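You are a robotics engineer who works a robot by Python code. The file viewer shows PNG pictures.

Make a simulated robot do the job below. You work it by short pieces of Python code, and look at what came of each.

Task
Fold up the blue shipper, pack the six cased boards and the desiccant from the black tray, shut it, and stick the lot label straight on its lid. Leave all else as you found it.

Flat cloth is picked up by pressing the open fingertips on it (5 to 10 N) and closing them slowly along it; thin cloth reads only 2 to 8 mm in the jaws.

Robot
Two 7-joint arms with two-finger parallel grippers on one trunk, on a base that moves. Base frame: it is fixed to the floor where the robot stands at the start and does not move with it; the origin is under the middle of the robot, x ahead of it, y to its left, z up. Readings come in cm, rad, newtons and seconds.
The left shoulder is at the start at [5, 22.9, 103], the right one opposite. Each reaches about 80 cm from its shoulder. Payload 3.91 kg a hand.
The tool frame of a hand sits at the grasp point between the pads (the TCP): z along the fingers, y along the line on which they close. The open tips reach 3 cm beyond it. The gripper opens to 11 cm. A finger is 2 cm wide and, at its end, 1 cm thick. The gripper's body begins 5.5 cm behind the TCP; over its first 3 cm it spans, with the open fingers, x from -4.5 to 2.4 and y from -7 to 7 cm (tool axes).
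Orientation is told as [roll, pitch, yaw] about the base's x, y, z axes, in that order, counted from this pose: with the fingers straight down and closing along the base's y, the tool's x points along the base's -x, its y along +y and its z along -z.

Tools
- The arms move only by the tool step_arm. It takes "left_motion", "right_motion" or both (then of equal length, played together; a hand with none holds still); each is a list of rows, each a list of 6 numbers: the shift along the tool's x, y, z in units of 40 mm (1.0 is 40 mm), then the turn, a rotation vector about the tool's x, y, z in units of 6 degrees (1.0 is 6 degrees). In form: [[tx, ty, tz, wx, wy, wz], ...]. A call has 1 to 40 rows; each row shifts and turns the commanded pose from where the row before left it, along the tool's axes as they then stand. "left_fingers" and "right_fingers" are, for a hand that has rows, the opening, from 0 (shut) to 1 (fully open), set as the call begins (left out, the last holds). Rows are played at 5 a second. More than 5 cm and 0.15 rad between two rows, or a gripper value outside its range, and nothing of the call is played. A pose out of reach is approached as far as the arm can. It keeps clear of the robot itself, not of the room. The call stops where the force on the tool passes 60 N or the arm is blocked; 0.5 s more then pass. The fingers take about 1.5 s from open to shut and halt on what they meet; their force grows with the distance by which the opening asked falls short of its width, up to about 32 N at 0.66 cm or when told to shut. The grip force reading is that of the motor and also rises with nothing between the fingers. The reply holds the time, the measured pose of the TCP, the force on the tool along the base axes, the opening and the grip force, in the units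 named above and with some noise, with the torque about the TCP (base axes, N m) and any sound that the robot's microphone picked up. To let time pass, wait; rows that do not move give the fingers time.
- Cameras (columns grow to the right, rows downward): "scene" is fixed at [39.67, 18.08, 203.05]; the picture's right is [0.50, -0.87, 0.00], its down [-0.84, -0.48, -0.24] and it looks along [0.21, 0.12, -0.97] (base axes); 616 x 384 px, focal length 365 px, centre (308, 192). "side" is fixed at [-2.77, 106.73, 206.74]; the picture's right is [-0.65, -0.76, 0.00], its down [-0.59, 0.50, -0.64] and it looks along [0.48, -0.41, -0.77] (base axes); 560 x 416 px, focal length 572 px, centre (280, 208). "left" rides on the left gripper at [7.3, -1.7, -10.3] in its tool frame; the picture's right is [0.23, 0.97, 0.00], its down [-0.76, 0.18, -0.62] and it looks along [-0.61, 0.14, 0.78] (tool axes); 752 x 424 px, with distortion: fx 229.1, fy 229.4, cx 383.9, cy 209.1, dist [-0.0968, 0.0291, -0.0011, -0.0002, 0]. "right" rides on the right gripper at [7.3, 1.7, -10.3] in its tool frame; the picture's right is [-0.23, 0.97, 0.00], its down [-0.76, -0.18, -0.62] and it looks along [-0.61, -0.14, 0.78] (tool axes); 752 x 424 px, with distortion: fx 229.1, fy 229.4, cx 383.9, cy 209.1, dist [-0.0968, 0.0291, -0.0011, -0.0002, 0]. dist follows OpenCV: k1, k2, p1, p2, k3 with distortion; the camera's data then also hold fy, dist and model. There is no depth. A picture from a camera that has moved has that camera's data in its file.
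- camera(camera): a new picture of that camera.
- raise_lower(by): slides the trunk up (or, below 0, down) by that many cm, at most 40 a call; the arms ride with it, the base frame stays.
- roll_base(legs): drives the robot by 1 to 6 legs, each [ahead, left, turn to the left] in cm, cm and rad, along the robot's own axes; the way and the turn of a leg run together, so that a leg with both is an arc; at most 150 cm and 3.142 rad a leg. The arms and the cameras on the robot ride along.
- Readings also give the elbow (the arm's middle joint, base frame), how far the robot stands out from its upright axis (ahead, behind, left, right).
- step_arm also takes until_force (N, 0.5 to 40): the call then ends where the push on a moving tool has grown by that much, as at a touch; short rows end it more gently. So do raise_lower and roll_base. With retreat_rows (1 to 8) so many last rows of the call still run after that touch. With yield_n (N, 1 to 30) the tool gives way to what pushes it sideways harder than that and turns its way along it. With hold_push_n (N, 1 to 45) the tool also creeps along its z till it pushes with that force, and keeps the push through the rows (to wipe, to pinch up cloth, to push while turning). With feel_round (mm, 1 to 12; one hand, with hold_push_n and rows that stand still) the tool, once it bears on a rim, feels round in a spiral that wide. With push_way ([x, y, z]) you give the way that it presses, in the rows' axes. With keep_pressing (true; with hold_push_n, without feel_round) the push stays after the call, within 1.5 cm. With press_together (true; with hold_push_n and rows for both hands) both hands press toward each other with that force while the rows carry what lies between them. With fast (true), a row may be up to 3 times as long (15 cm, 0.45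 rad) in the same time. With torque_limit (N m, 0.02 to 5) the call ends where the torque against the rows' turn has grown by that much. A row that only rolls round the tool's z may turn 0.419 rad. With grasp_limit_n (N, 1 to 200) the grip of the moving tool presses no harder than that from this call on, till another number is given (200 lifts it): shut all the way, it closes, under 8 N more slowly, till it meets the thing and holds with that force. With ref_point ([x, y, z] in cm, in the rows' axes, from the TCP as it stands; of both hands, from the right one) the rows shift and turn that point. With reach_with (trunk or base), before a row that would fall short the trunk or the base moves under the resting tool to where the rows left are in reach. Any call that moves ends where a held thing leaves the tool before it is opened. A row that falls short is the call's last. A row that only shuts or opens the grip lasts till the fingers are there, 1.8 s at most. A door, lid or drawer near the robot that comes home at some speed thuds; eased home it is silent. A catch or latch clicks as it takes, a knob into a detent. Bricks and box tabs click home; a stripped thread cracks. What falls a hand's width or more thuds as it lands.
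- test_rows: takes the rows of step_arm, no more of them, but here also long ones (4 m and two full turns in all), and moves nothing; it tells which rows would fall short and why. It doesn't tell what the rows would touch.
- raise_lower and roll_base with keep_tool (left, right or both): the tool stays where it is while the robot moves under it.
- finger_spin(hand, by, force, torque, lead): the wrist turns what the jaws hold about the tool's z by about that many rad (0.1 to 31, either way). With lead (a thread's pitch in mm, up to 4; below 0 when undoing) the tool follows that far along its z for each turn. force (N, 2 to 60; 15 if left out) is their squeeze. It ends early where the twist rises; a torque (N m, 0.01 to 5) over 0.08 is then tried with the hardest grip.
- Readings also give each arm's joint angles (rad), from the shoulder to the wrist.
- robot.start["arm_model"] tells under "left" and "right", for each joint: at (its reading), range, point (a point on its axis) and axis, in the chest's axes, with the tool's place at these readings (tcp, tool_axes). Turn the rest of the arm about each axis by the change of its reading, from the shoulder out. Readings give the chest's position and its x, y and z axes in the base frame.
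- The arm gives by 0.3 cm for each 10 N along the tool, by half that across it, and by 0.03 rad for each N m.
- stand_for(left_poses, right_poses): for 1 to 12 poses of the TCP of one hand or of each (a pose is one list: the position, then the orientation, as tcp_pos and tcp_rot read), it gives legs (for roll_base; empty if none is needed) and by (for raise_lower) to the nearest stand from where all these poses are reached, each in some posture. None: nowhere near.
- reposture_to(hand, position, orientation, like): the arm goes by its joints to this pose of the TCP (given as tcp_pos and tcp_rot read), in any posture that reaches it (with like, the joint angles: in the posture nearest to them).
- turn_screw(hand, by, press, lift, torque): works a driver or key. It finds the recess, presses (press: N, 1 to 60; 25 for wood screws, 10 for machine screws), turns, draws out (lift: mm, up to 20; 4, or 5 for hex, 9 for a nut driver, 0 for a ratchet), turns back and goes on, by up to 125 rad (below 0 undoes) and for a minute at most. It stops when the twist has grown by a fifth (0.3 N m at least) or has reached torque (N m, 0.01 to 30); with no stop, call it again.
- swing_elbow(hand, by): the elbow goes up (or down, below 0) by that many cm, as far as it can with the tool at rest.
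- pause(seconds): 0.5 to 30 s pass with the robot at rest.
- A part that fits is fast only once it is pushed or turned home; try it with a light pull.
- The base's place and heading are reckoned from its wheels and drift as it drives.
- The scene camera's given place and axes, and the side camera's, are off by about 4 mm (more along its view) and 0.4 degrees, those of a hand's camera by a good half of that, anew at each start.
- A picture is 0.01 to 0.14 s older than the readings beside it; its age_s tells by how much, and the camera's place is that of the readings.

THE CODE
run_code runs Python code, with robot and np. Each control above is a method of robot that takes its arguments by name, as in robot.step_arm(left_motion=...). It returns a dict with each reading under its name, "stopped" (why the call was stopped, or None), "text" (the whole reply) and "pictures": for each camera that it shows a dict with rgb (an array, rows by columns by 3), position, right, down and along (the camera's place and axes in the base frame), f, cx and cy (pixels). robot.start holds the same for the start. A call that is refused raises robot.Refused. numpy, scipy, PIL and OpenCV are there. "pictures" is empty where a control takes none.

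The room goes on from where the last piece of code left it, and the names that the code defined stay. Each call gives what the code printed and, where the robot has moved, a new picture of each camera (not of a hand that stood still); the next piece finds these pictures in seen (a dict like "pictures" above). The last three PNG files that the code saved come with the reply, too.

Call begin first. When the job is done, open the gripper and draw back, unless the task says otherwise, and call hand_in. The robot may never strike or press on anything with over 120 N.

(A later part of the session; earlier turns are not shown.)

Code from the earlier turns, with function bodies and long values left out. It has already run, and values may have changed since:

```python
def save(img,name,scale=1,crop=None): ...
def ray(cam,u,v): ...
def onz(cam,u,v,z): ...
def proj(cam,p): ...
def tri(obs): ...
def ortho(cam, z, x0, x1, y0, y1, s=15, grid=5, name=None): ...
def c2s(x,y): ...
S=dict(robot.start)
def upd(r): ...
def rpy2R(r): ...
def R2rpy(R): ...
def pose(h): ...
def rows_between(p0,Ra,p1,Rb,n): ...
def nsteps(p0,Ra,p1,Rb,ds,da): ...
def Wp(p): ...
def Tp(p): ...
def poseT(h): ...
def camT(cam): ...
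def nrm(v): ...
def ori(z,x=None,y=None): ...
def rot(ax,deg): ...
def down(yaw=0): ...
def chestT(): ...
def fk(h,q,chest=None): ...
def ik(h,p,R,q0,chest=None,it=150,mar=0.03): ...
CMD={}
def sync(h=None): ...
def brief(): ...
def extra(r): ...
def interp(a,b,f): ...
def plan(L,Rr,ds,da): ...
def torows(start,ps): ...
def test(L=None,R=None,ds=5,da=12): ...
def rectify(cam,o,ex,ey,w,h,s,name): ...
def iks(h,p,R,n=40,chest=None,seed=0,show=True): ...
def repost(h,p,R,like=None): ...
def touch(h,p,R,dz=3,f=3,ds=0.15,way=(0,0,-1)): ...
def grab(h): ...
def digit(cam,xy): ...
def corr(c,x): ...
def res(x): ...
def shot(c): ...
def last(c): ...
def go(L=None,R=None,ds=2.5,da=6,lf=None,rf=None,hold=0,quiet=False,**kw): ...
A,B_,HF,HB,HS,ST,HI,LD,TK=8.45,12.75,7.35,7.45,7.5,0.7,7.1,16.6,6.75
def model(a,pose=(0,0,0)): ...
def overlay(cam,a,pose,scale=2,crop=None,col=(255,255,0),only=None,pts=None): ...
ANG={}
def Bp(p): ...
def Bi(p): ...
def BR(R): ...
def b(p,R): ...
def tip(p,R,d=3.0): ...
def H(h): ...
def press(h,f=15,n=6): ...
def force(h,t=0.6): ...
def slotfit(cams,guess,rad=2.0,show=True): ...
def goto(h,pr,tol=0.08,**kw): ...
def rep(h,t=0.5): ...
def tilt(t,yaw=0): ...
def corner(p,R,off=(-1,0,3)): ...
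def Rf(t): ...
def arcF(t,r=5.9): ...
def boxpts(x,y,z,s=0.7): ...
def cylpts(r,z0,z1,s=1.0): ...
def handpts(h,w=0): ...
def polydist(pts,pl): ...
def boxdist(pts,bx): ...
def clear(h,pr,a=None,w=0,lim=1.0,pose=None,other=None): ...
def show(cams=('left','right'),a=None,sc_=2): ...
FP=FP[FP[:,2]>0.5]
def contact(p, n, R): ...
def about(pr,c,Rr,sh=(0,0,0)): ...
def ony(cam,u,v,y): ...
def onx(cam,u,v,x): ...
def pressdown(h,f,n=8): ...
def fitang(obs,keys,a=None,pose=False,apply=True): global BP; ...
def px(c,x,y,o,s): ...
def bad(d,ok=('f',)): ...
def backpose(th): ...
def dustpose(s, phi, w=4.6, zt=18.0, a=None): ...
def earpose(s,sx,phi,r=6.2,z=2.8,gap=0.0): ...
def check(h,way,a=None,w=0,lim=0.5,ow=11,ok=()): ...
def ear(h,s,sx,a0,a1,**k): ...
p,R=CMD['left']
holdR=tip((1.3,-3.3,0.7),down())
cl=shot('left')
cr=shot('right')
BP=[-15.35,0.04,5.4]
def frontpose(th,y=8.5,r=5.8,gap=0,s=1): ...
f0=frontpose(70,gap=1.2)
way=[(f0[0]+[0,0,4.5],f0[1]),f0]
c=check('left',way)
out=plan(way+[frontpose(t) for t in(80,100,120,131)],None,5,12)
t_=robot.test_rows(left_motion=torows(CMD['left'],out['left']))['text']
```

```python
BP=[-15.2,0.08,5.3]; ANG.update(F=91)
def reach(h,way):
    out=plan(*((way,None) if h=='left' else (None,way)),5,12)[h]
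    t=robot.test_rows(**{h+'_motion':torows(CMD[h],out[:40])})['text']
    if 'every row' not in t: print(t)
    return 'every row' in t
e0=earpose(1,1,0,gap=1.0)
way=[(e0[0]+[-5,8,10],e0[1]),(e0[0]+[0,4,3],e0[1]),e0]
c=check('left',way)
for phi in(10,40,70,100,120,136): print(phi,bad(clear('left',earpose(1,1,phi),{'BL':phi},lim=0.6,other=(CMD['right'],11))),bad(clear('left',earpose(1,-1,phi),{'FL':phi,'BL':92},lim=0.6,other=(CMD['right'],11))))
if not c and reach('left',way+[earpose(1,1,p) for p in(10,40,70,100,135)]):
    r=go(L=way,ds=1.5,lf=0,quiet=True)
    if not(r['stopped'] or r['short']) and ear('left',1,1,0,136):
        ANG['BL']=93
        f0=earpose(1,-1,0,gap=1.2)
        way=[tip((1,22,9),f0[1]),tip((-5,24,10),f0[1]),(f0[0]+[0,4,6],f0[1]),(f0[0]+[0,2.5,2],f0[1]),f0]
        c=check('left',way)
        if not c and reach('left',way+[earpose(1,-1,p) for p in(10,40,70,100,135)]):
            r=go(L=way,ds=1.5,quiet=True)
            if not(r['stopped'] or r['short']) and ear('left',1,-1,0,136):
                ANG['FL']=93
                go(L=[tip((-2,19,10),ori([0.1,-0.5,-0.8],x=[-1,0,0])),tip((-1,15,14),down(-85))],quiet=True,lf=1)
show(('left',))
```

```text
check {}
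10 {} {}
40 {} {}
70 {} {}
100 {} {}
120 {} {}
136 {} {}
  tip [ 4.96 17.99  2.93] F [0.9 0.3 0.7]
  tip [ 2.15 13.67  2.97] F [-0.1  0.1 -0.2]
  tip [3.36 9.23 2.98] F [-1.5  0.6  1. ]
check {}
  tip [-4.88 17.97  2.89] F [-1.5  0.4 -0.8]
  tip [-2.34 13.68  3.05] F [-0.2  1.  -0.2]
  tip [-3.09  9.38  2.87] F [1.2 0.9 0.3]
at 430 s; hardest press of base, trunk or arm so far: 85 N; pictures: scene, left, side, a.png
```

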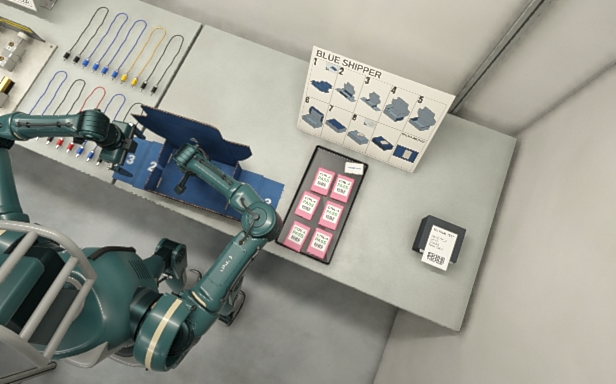

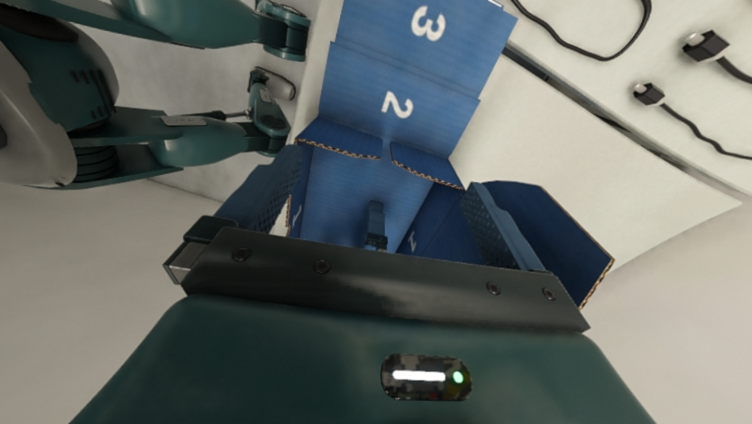

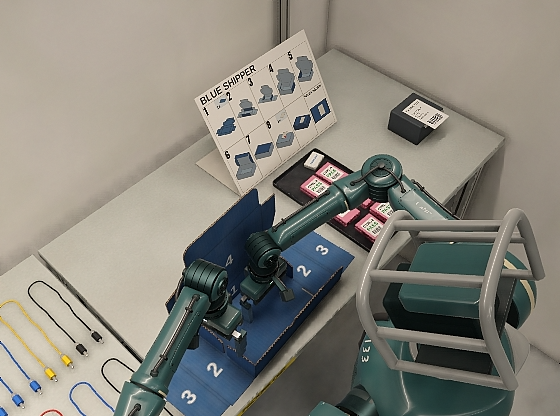

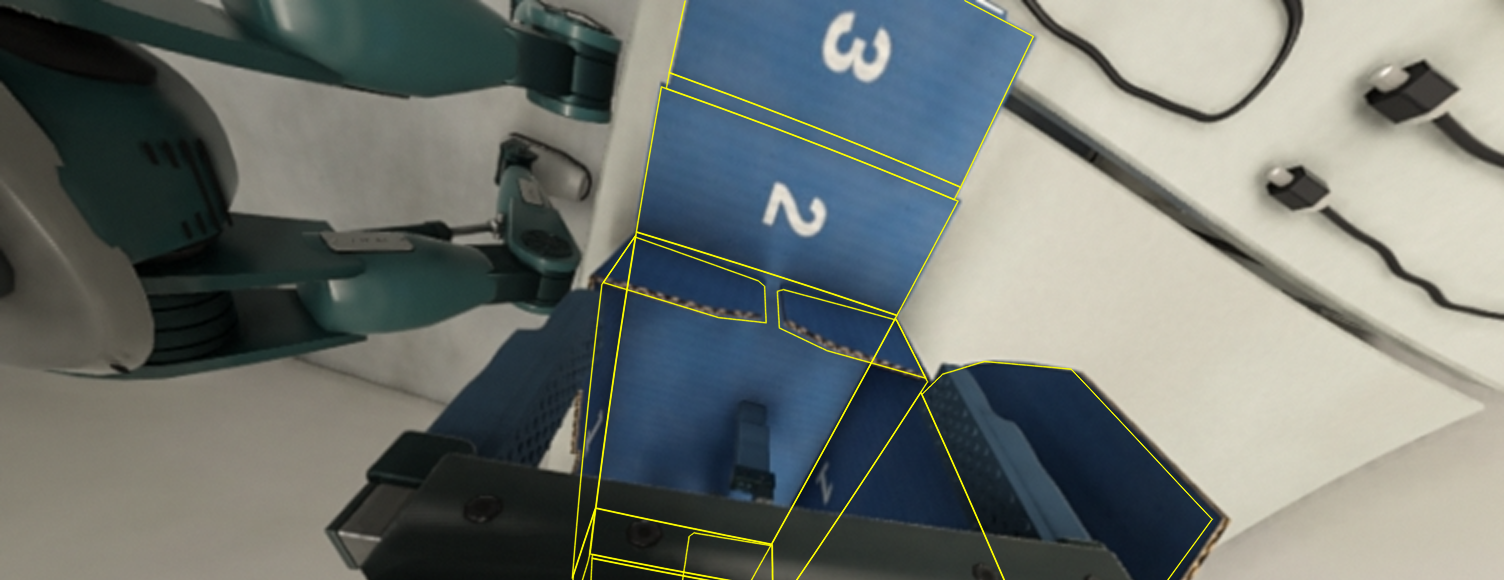

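```python
ANG.update(FL=90,BL=90,F=87,B=89.5)
go(L=[tip((-4,24,14),down(-45))],quiet=True)
p,R=CMD['right']; go(R=[(p+[0,0,3],R),(p+[-3,-1,10],R)],ds=1.5,quiet=True)
r=upd(robot.roll_base(legs=[[-5,0,0]])); extra(r); sync(); print(chestT()[0])
go(R=[tip((-1,-5,11),down(90))],rf=0.72,quiet=True,da=8)
cl=shot('left');cr=shot('right'); print(slotfit([cl,cr],BP)); show(('left','right'))
```

```text
[-62.56105452  -0.6488118   28.62      ]
slots found 1 [[-18.62400768 -12.4721049 ]]
None
at 438 s; hardest press of base, trunk or arm so far: 85 N; pictures: scene, right, left, side, a.png, b.png
```

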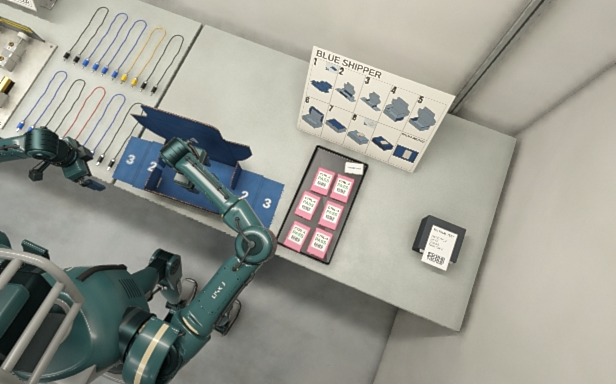

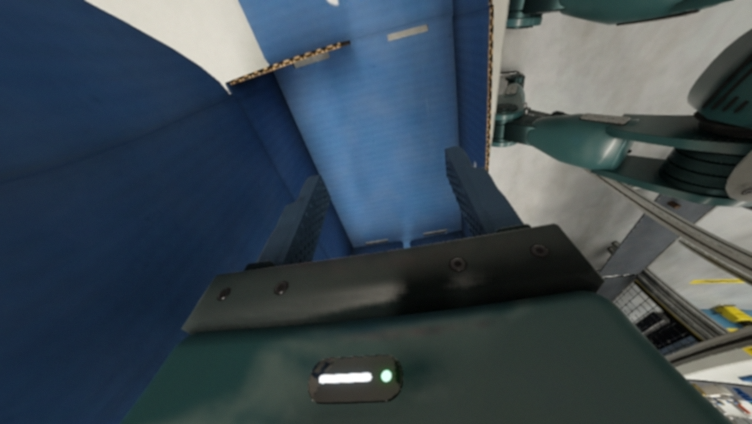

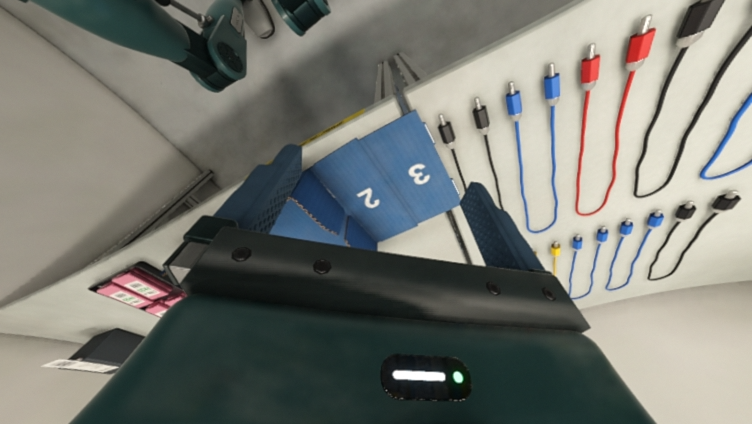

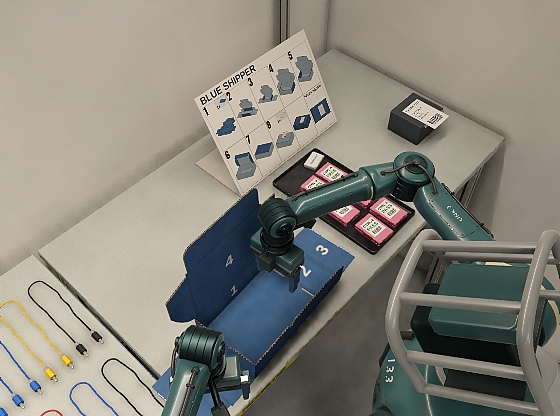

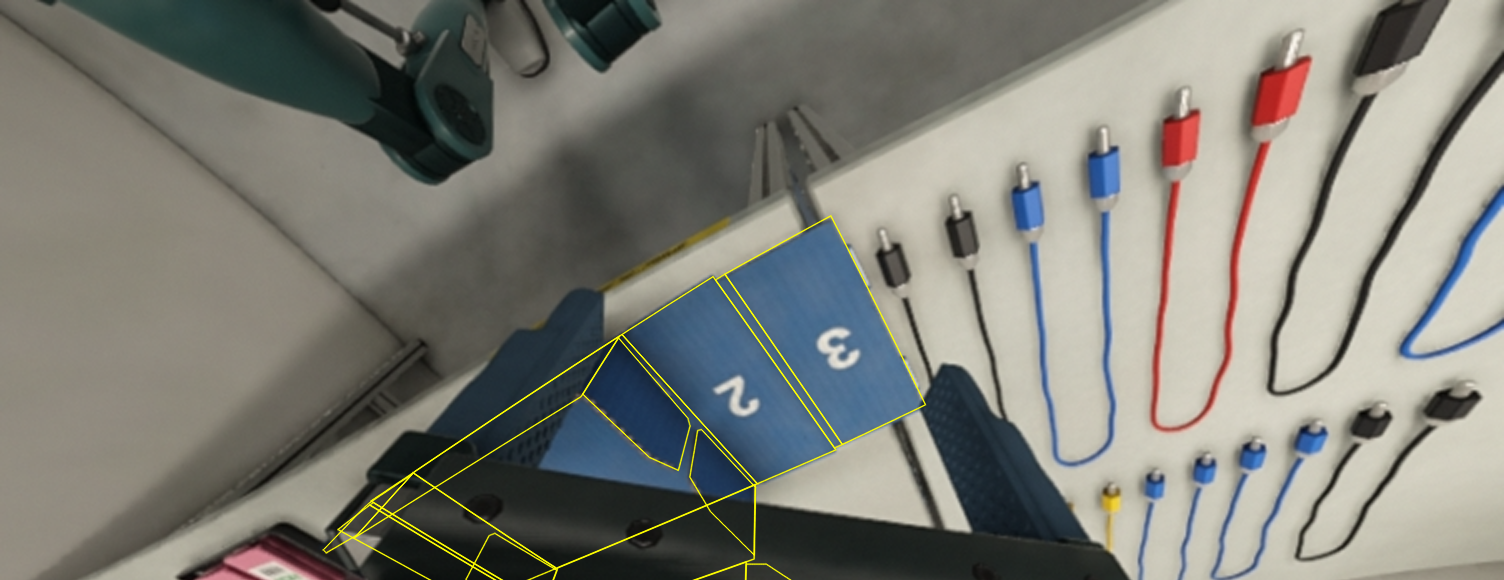

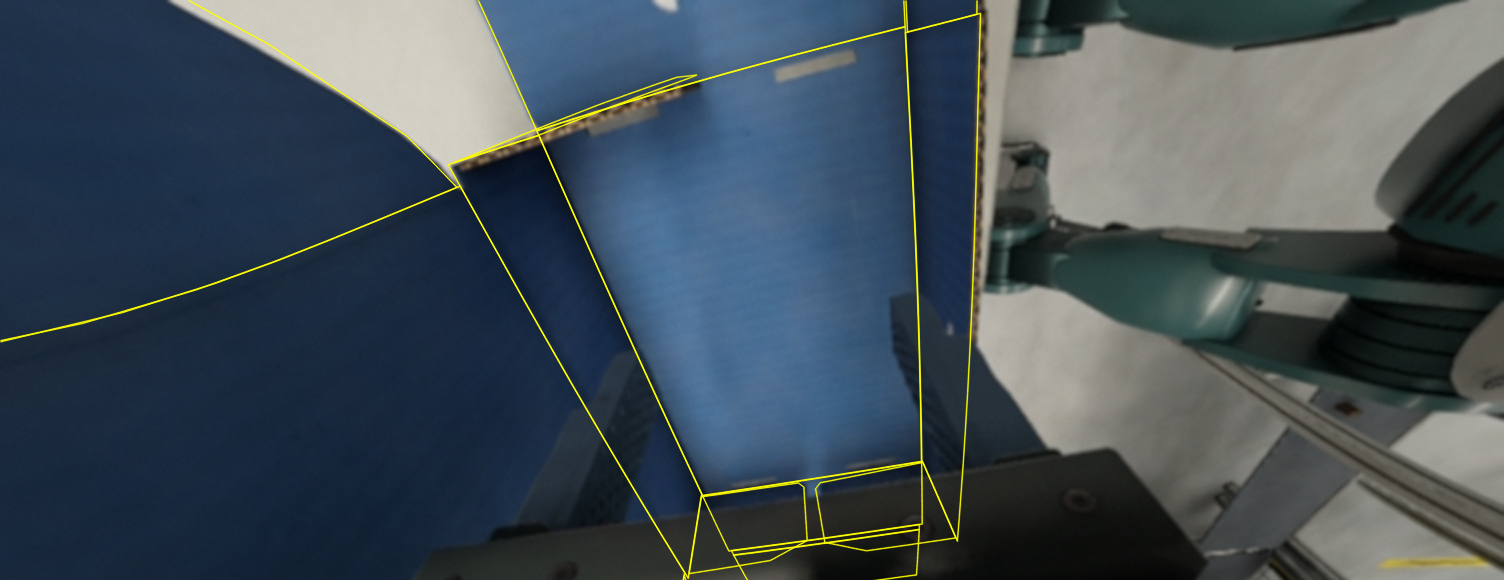

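```python
ANG['BR']=91
way=[tip((0.7,-5.5,9),down(90)),tip((0.7,-5.5,0.7),down(90))]
c=check('right',way,w=7.9,ok=('floor',))
go(R=way,ds=1.5,quiet=True); pressdown('right',22)
p,R=CMD['right']
go(R=(p+np.array([-5.3,-0.7,0]),R),ds=0.4,hold_push_n=22,keep_pressing=True,quiet=True,hold=2)
p1,_=CMD['right']; BP=[BP[0]+p1[0]-p[0],BP[1]+p1[1]-p[1],BP[2]]; print(BP); brief()
go(L=[tip((2,22,13),down(-80))],quiet=True)
show(('left','right'))
```

```text
check {}
[np.float64(-20.095867769278577), np.float64(-0.506070632039493), 5.3]
t=445.4 stop=None
 l p=[-26.66, 23.9, 17.08] z=[0.0, -0.0, -1.0] x=[-0.77, 0.64, -0.0] F=[0.3, 0.5, 0.0] w=10.99 g=0.0 elb=[-42.0, 49.0, 31.0] q=[1.7, 1.11, -1.44, 2.17, 1.76, -1.74, 0.39]
 r p=[-18.94, -6.06, 3.27] z=[0.0, 0.0, -1.0] x=[0.09, -1.0, -0.0] F=[8.5, 1.0, 22.6] w=7.76 g=0.1 elb=[-29.0, -34.0, 27.0] q=[1.54, 0.41, -1.72, 1.71, 1.52, -1.41, -0.36]
at 447 s; hardest press of base, trunk or arm so far: 85 N; pictures: scene, right, left, side, a.png, b.png
```

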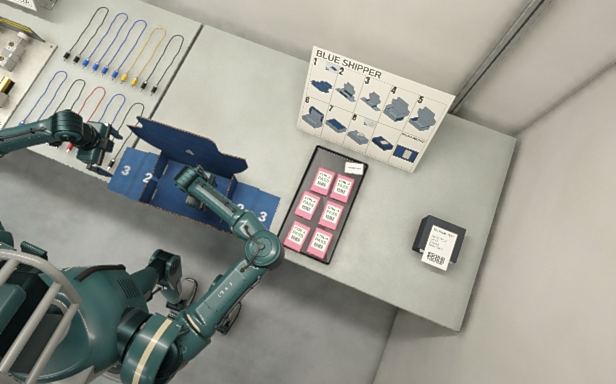

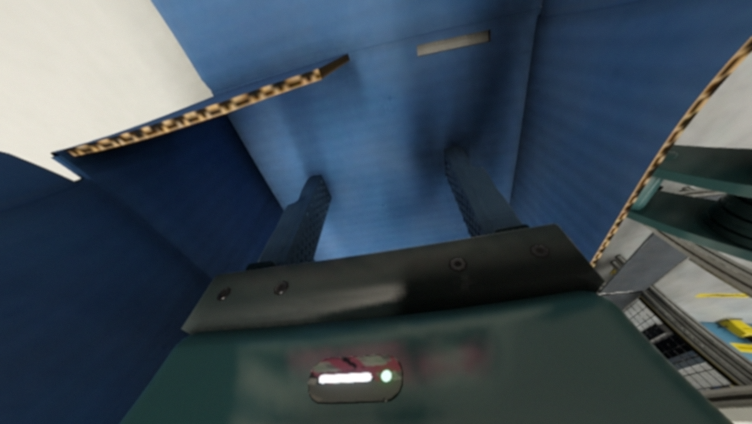

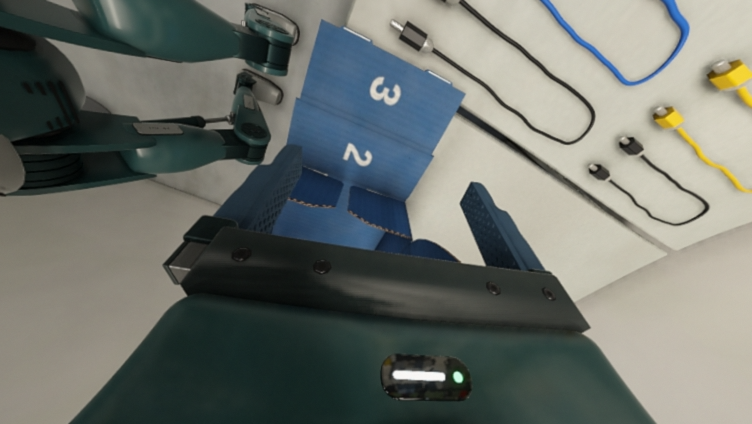

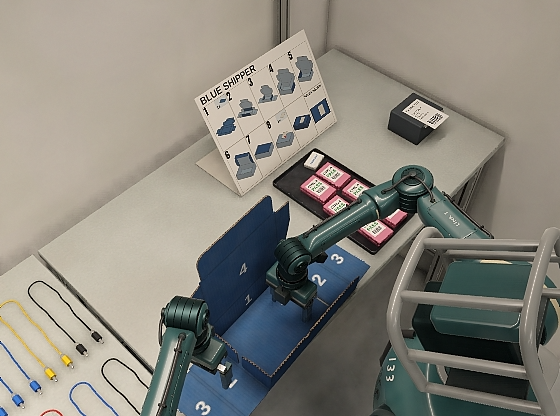

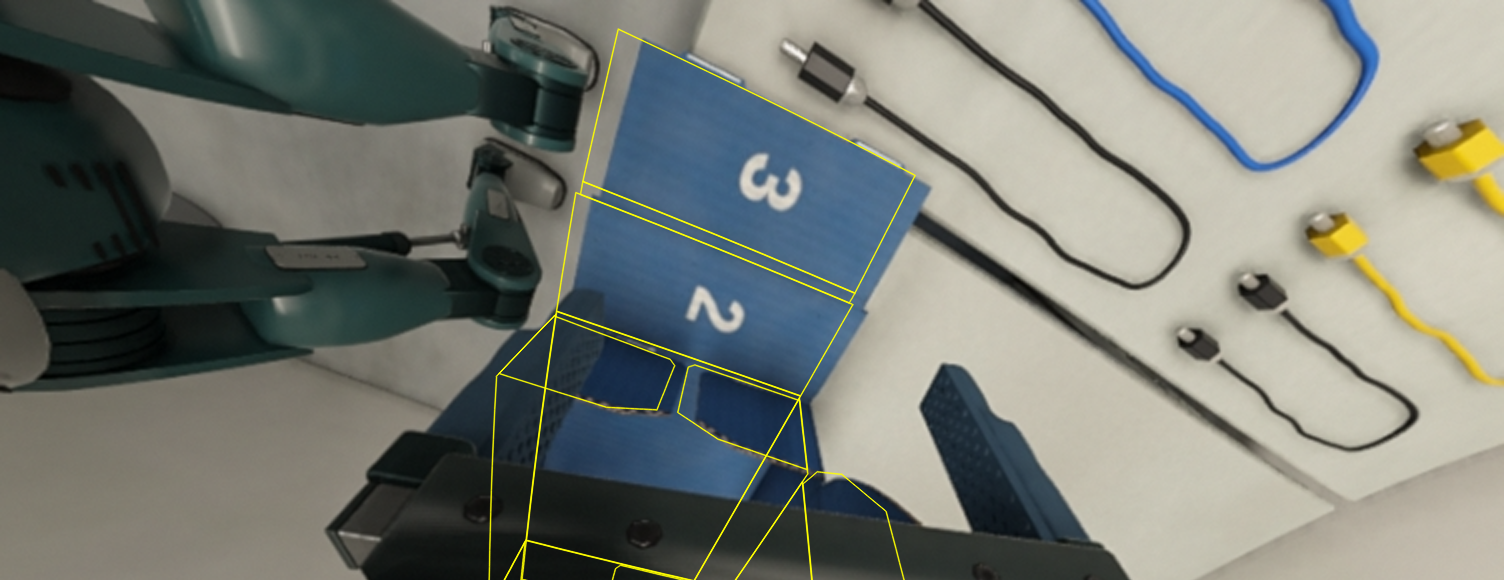

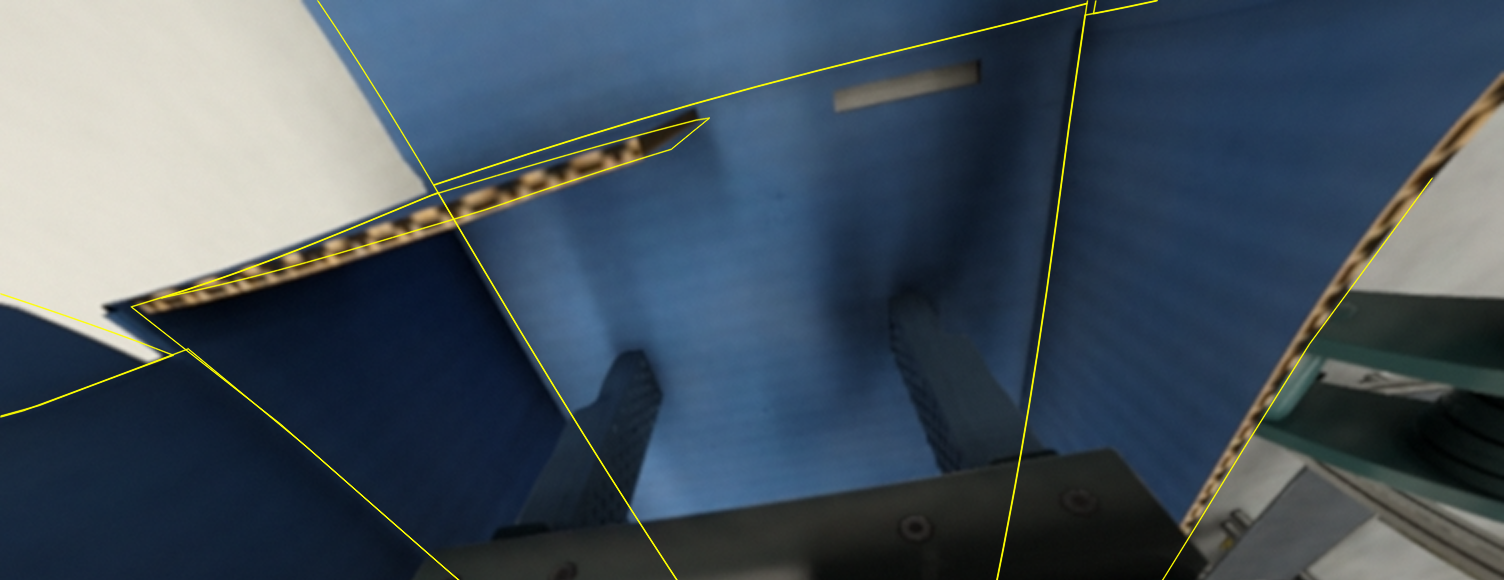

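```python
fitang([(cl,322,20.5,'Li',2),(cl,465.5,94,'Li',1),(cl,297,97,'L',2),(cl,433.5,155.5,'L',1),(cr,417.5,50.5,'floor',(-2.8,-12.25)),(cr,490,36,'floor',(-6.3,-12.25))],[],pose=True)
ortho(cl,0,-34,-8,10,36,s=24,grid=2,name='a.png')
def sidepose(s,u,z,tau,x=-0.5,w=0,fw=0,ref='lead'):
    t=np.radians(tau); R=ori([fw,-s*np.sin(t),-np.cos(t)],x=[-1,0,0])
    inw=R[:,1]*np.sign(R[:,1]@[0,-s,0])
    off=(w/2+1) if ref=='lead' else -w/2      # 'lead': inner finger's leading corner, 'pad': outer finger's pad
    return b(np.array([x,s*(B_+u),z])-3*R[:,2]-off*inw,R)
def sideA(s,x0):
    arc=lambda th,r:(r*np.cos(np.radians(th)),0.15+r*np.sin(np.radians(th)))
    return [sidepose(s,17.8,3,30,x0-1.5,fw=0.3),sidepose(s,17.3,-2.6,30,x0,fw=0.3),sidepose(s,13.9,-2.6,30,x0,fw=0.3),sidepose(s,13.3,2.3,38,x0,fw=0.25),
      sidepose(s,*arc(22,12.6),45,x0+2,fw=0.15),sidepose(s,*arc(35,12),45,x0+4,fw=0.1),sidepose(s,*arc(50,11.6),42,-1.5,fw=0.05),sidepose(s,*arc(65,11.5),33,-0.5),sidepose(s,*arc(80,11.4),25),sidepose(s,*arc(92,11.2),18)]
WA=sideA(1,-7.3)
for pr,th in zip(WA,(0,0,0,12,20,30,42,57,72,84)):
    print(np.round(pr[0],1),clear('left',pr,{'L':th,'Ls':min(th,10),'Li':min(th,10)},lim=0.8,other=(CMD['right'],8)), 'tipX',np.round((FP@pr[1].T+pr[0])[:,0].max(),1))
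print(reach('left',WA))
```

```text
fit {} [-19.59  -0.4    3.82] res 0.26
[-31.4  31.7   5. ] {} tipX -29.5
[-29.9  31.3  -0.6] {} tipX -27.9
[-29.7  27.9  -0.6] {'f-/Li': -0.1} tipX -27.7
[-29.5  27.6   4. ] {} tipX -27.7
[-27.1  26.4   6.3] {'f-/Li': 0.4} tipX -25.5
[-24.9  24.7   8.4] {'f-/Li': 0.1} tipX -23.4
[-22.8  22.4  10.6] {'f+/Li': 0.5, 'f-/Li': -0.1} tipX -21.4
[-21.4  19.6  12.5] {'f+/Li': 0.5, 'f-/Li': -0.1} tipX -20.3
[-21.2  16.4  13.7] {'f+/Li': 0.4, 'f-/Li': -0.1} tipX -20.1
[-21.   13.8  13.9] {'f+/Li': 0.3, 'f-/Li': -0.1} tipX -19.9
True
at 447 s; hardest press of base, trunk or arm so far: 85 N; pictures: scene, side, a.png
```

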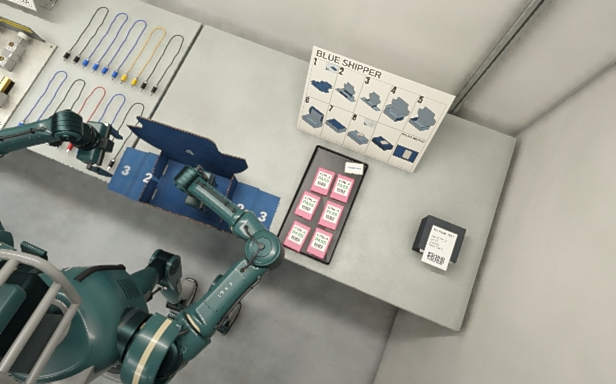

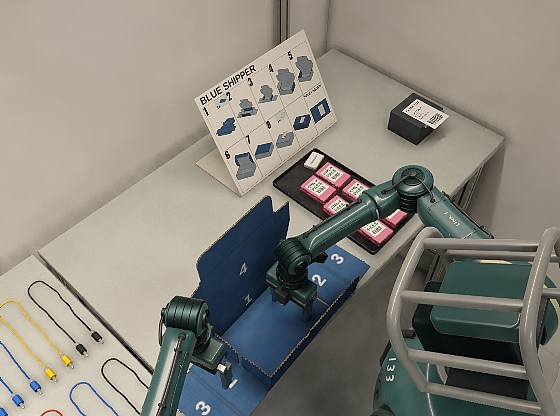

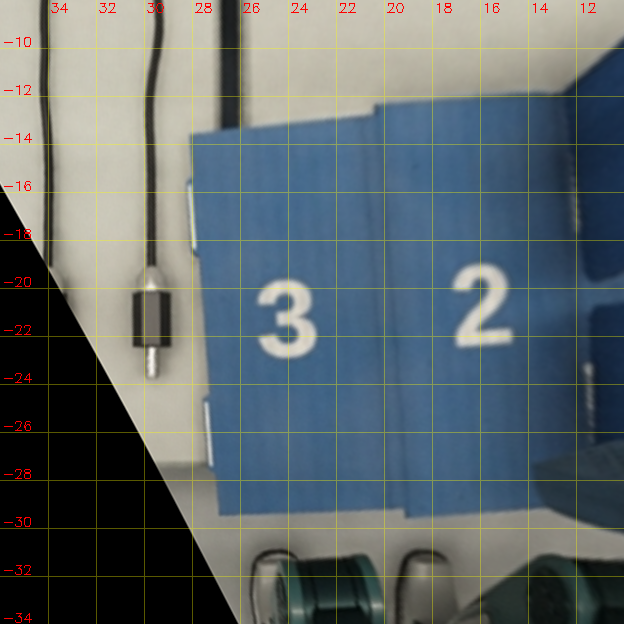

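```python
way=[tip((-6,28,12),down(-20)),WA[0]]
c=check('left',way)
if not c:
    go(L=way,lf=0,quiet=True)
    r=go(L=WA[1:3],ds=0.8,quiet=True,until_force=6); rep('left')
    for pr in WA[3:7]:
        if r['stopped'] or r['short']: break
        r=go(L=pr,ds=0.8,da=4,quiet=True,until_force=10); rep('left')
ANG.update(L=42,Ls=10,Li=10); show(('left','side'))
```

```text
check {}
  tip [-7.35 27.65 -3.13] F [-1.4 -0.5  0.6]
  tip [-7.37 26.96  1.79] F [ 0.2 -0.5 -0.8]
  tip [-5.16 25.12  4.26] F [-1.1  1.1 -0.9]
  tip [-3.57 23.45  6.63] F [-5.   5.4  2.2]
  tip [-1.76 20.94  8.75] F [-0.5 -0.6 -0.5]
side crop origin 124 167 scale 4
at 466 s; hardest press of base, trunk or arm so far: 85 N; pictures: scene, left, side, a.png, b.png
```

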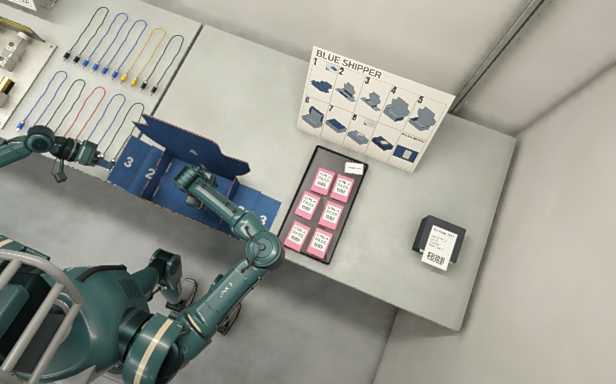

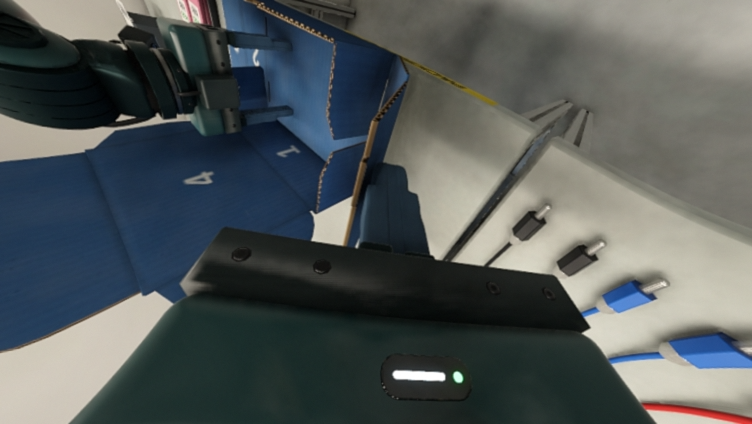

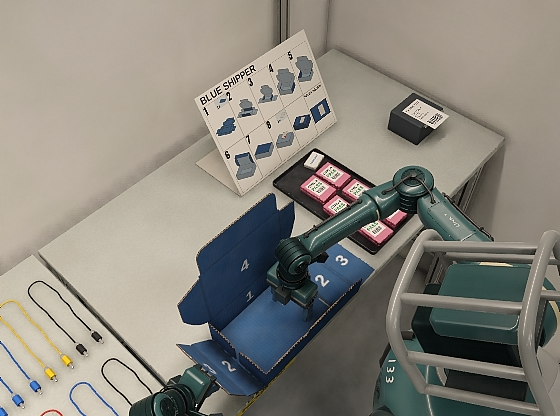

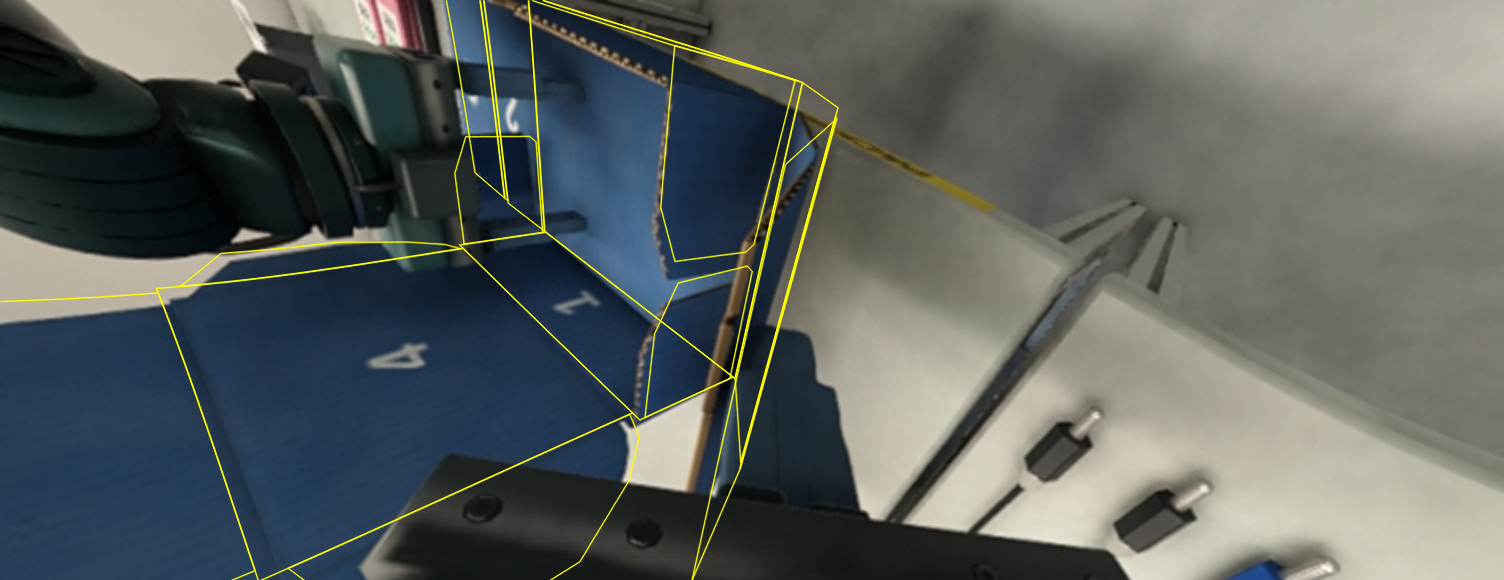

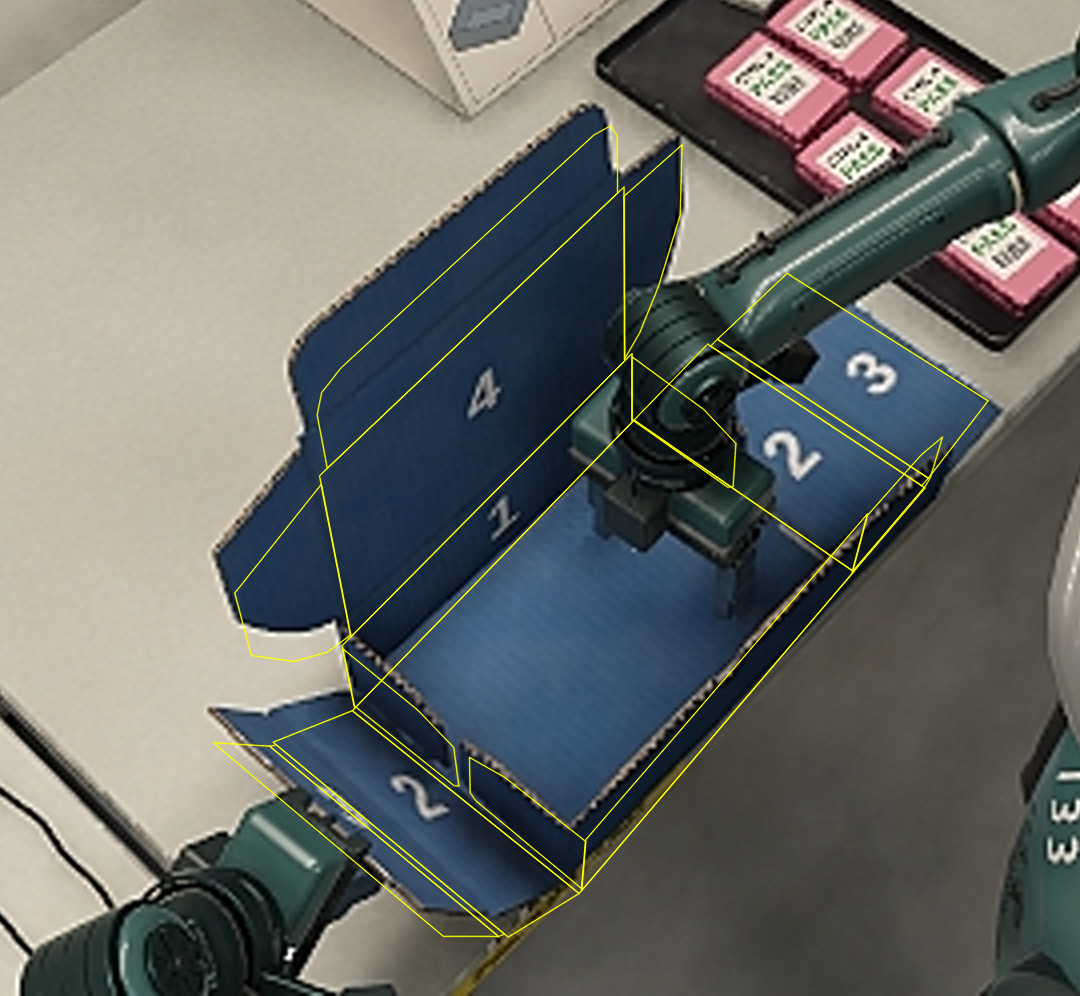

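```python
cr=shot('right'); cs=c_side; o=(124,167)
ortho(cr,0.15,-29,-10,-16,4,s=30,grid=2,name='b.png')
fitang([(cl,333.5,41,'F',1),(cl,314,212,'lid',0),(cl,408,76,'L',2),(cl,373,121,'Li',2),px(cs,572,826,o,4)+('F',1),px(cs,338,625,o,4)+('B',1),px(cs,210,710,o,4)+('Li',1),px(cs,999,410,o,4)+('Ri',2),px(cs,216,553,o,4)+('DL',4),(cl,81,151,'lid',2)],['F','B','lid','L','Ls','Li'],pose=True)
save(overlay(cl,ANG,BP,2,(0,0,752,290)),'a.png');save(overlay(cr,ANG,BP,2,(0,0,752,290)),'c.png')
```

```text
fit {'F': 86.8, 'B': 88.3, 'lid': -2.6, 'L': 44.6, 'Ls': -16.0, 'Li': 36.4} [-19.1   -0.68   1.1 ] res 0.31
at 466 s; hardest press of base, trunk or arm so far: 85 N; pictures: b.png, a.png, c.png
```

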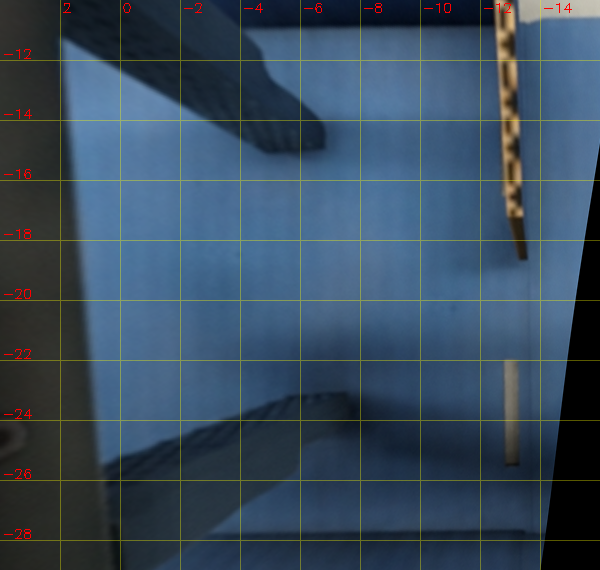

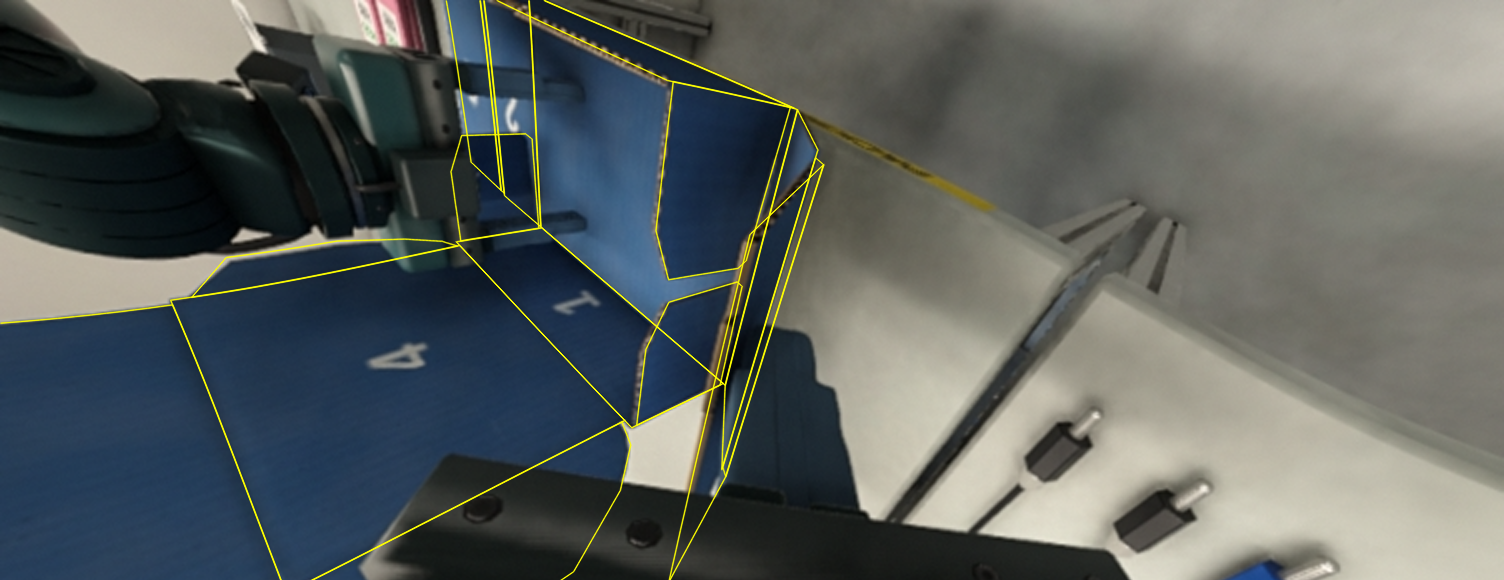

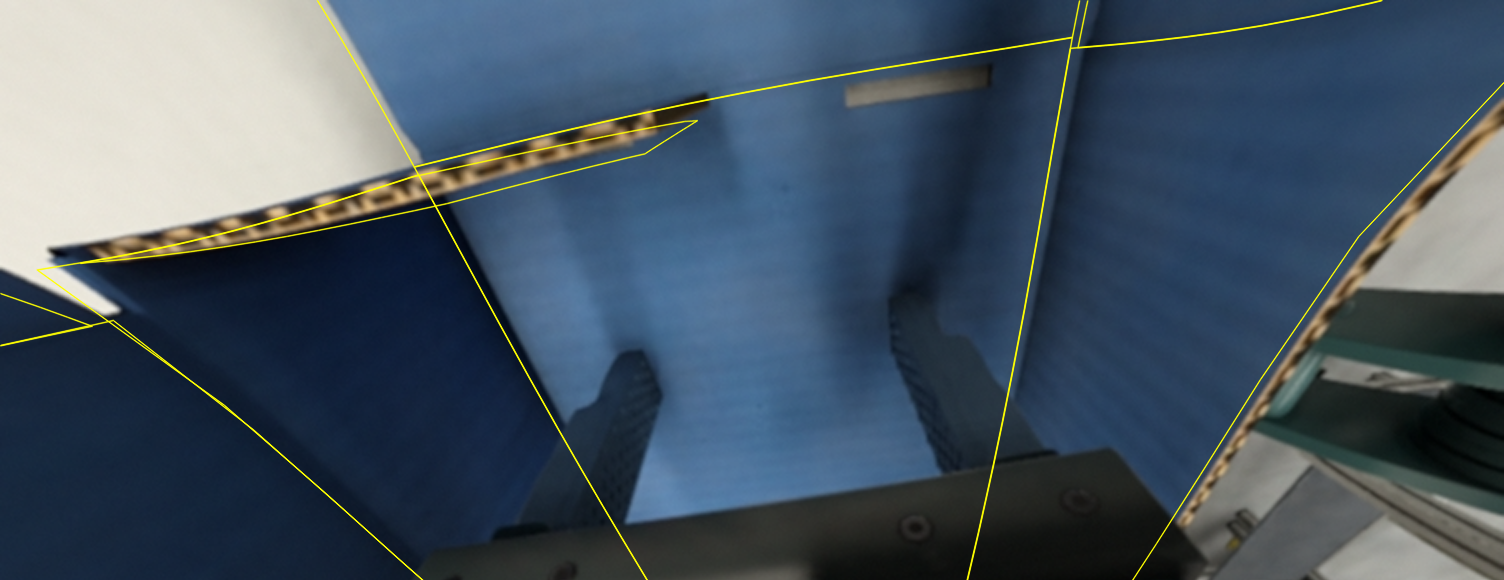

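```python
BP=[-19.3,-0.72,0.9]; ANG.update(Ls=10,Li=10,B=88,lid=-2)
xs=-2.3
arc=lambda th,r:(r*np.cos(np.radians(th)),0.15+r*np.sin(np.radians(th)))
for pr in [sidepose(1,*arc(65,11.5),33,xs),sidepose(1,*arc(80,11.4),25,xs),sidepose(1,*arc(92,11.2),18,xs),sidepose(1,-1.7,10.9,16,xs)]:
    r=go(L=pr,ds=0.8,da=4,quiet=True,until_force=12); rep('left')
    if r['stopped'] or r['short']: break
ANG.update(L=88,Ls=14,Li=14); show(('left','side'))
```

```text
tip [-2.46 18.58 10.08] F [0.6 1.8 0.7]
  tip [-2.42 15.54 11.  ] F [1.4 0.7 0.6]
  tip [-2.57 13.28 11.16] F [-0.5  1.3 -1.3]
  tip [-2.44 12.09 10.76] F [0.4 2.4 2.8]
side crop origin 124 166 scale 4
at 474 s; hardest press of base, trunk or arm so far: 85 N; pictures: scene, left, side, a.png, b.png
```

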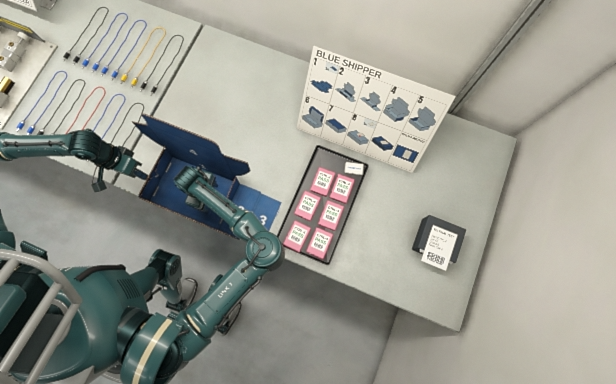

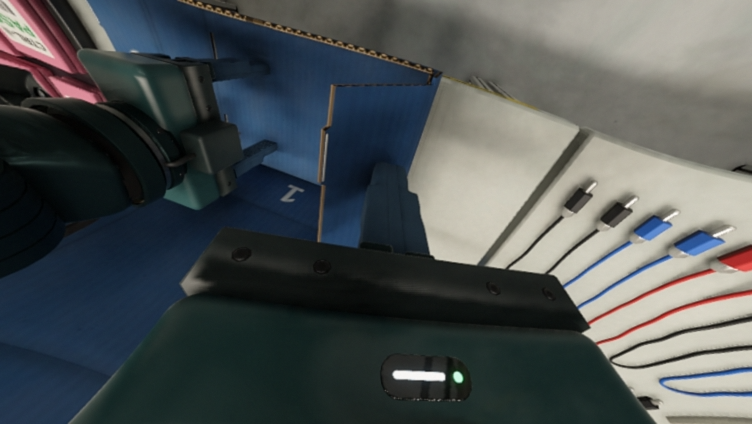

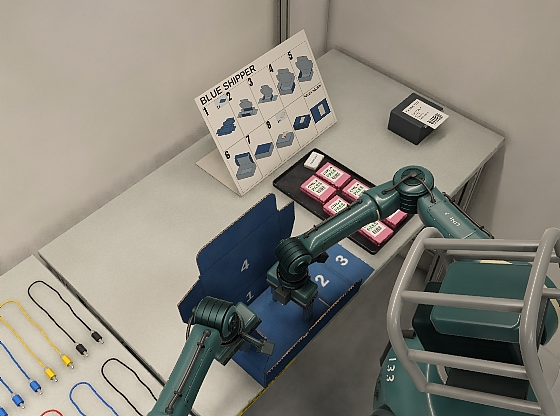

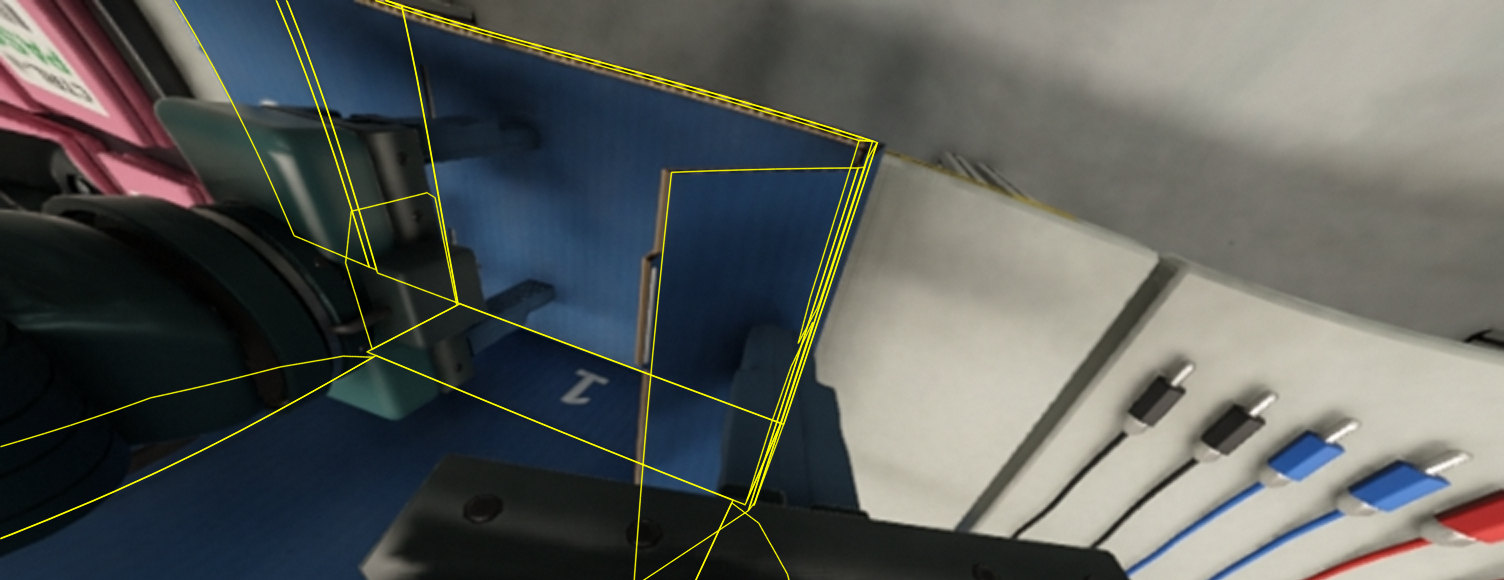

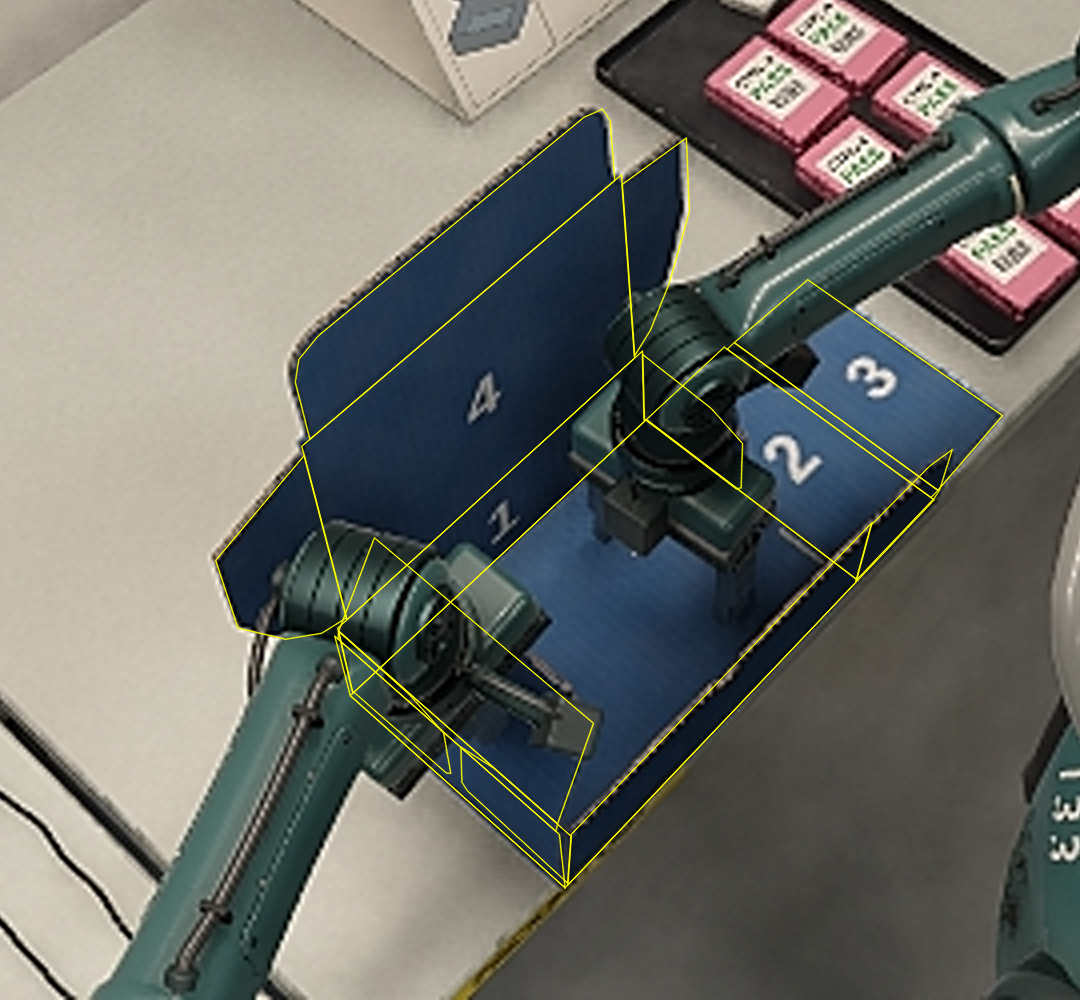

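```python
W=3.6
for pr in [sidepose(1,-3.0,10.0,16,xs,W),sidepose(1,-3.7,8.9,16,xs,W),sidepose(1,-3.9,7.8,15,xs,W)]:
    print(bad(clear('left',pr,{'L':90,'Ls':45,'Li':45},w=W,lim=0.8,other=(CMD['right'],8))))
    r=go(L=pr,ds=0.4,da=4,lf=W/11,quiet=True,hold=1); rep('left'); print(S['left_grip_width'])
    if r['stopped'] or r['short']: break
ANG.update(L=89,Ls=45,Li=45); show(('left',))
```

```text
{}
  tip [-2.6  12.37  9.51] F [-0.3 -0.6  4.7]
3.62
{}
  tip [-2.51 11.83  8.44] F [-1.5 -1.2  3.8]
3.62
{}
  tip [-2.52 11.67  7.48] F [ 0.1 -1.1  4.1]
3.62
at 479 s; hardest press of base, trunk or arm so far: 85 N; pictures: scene, left, side, a.png
```

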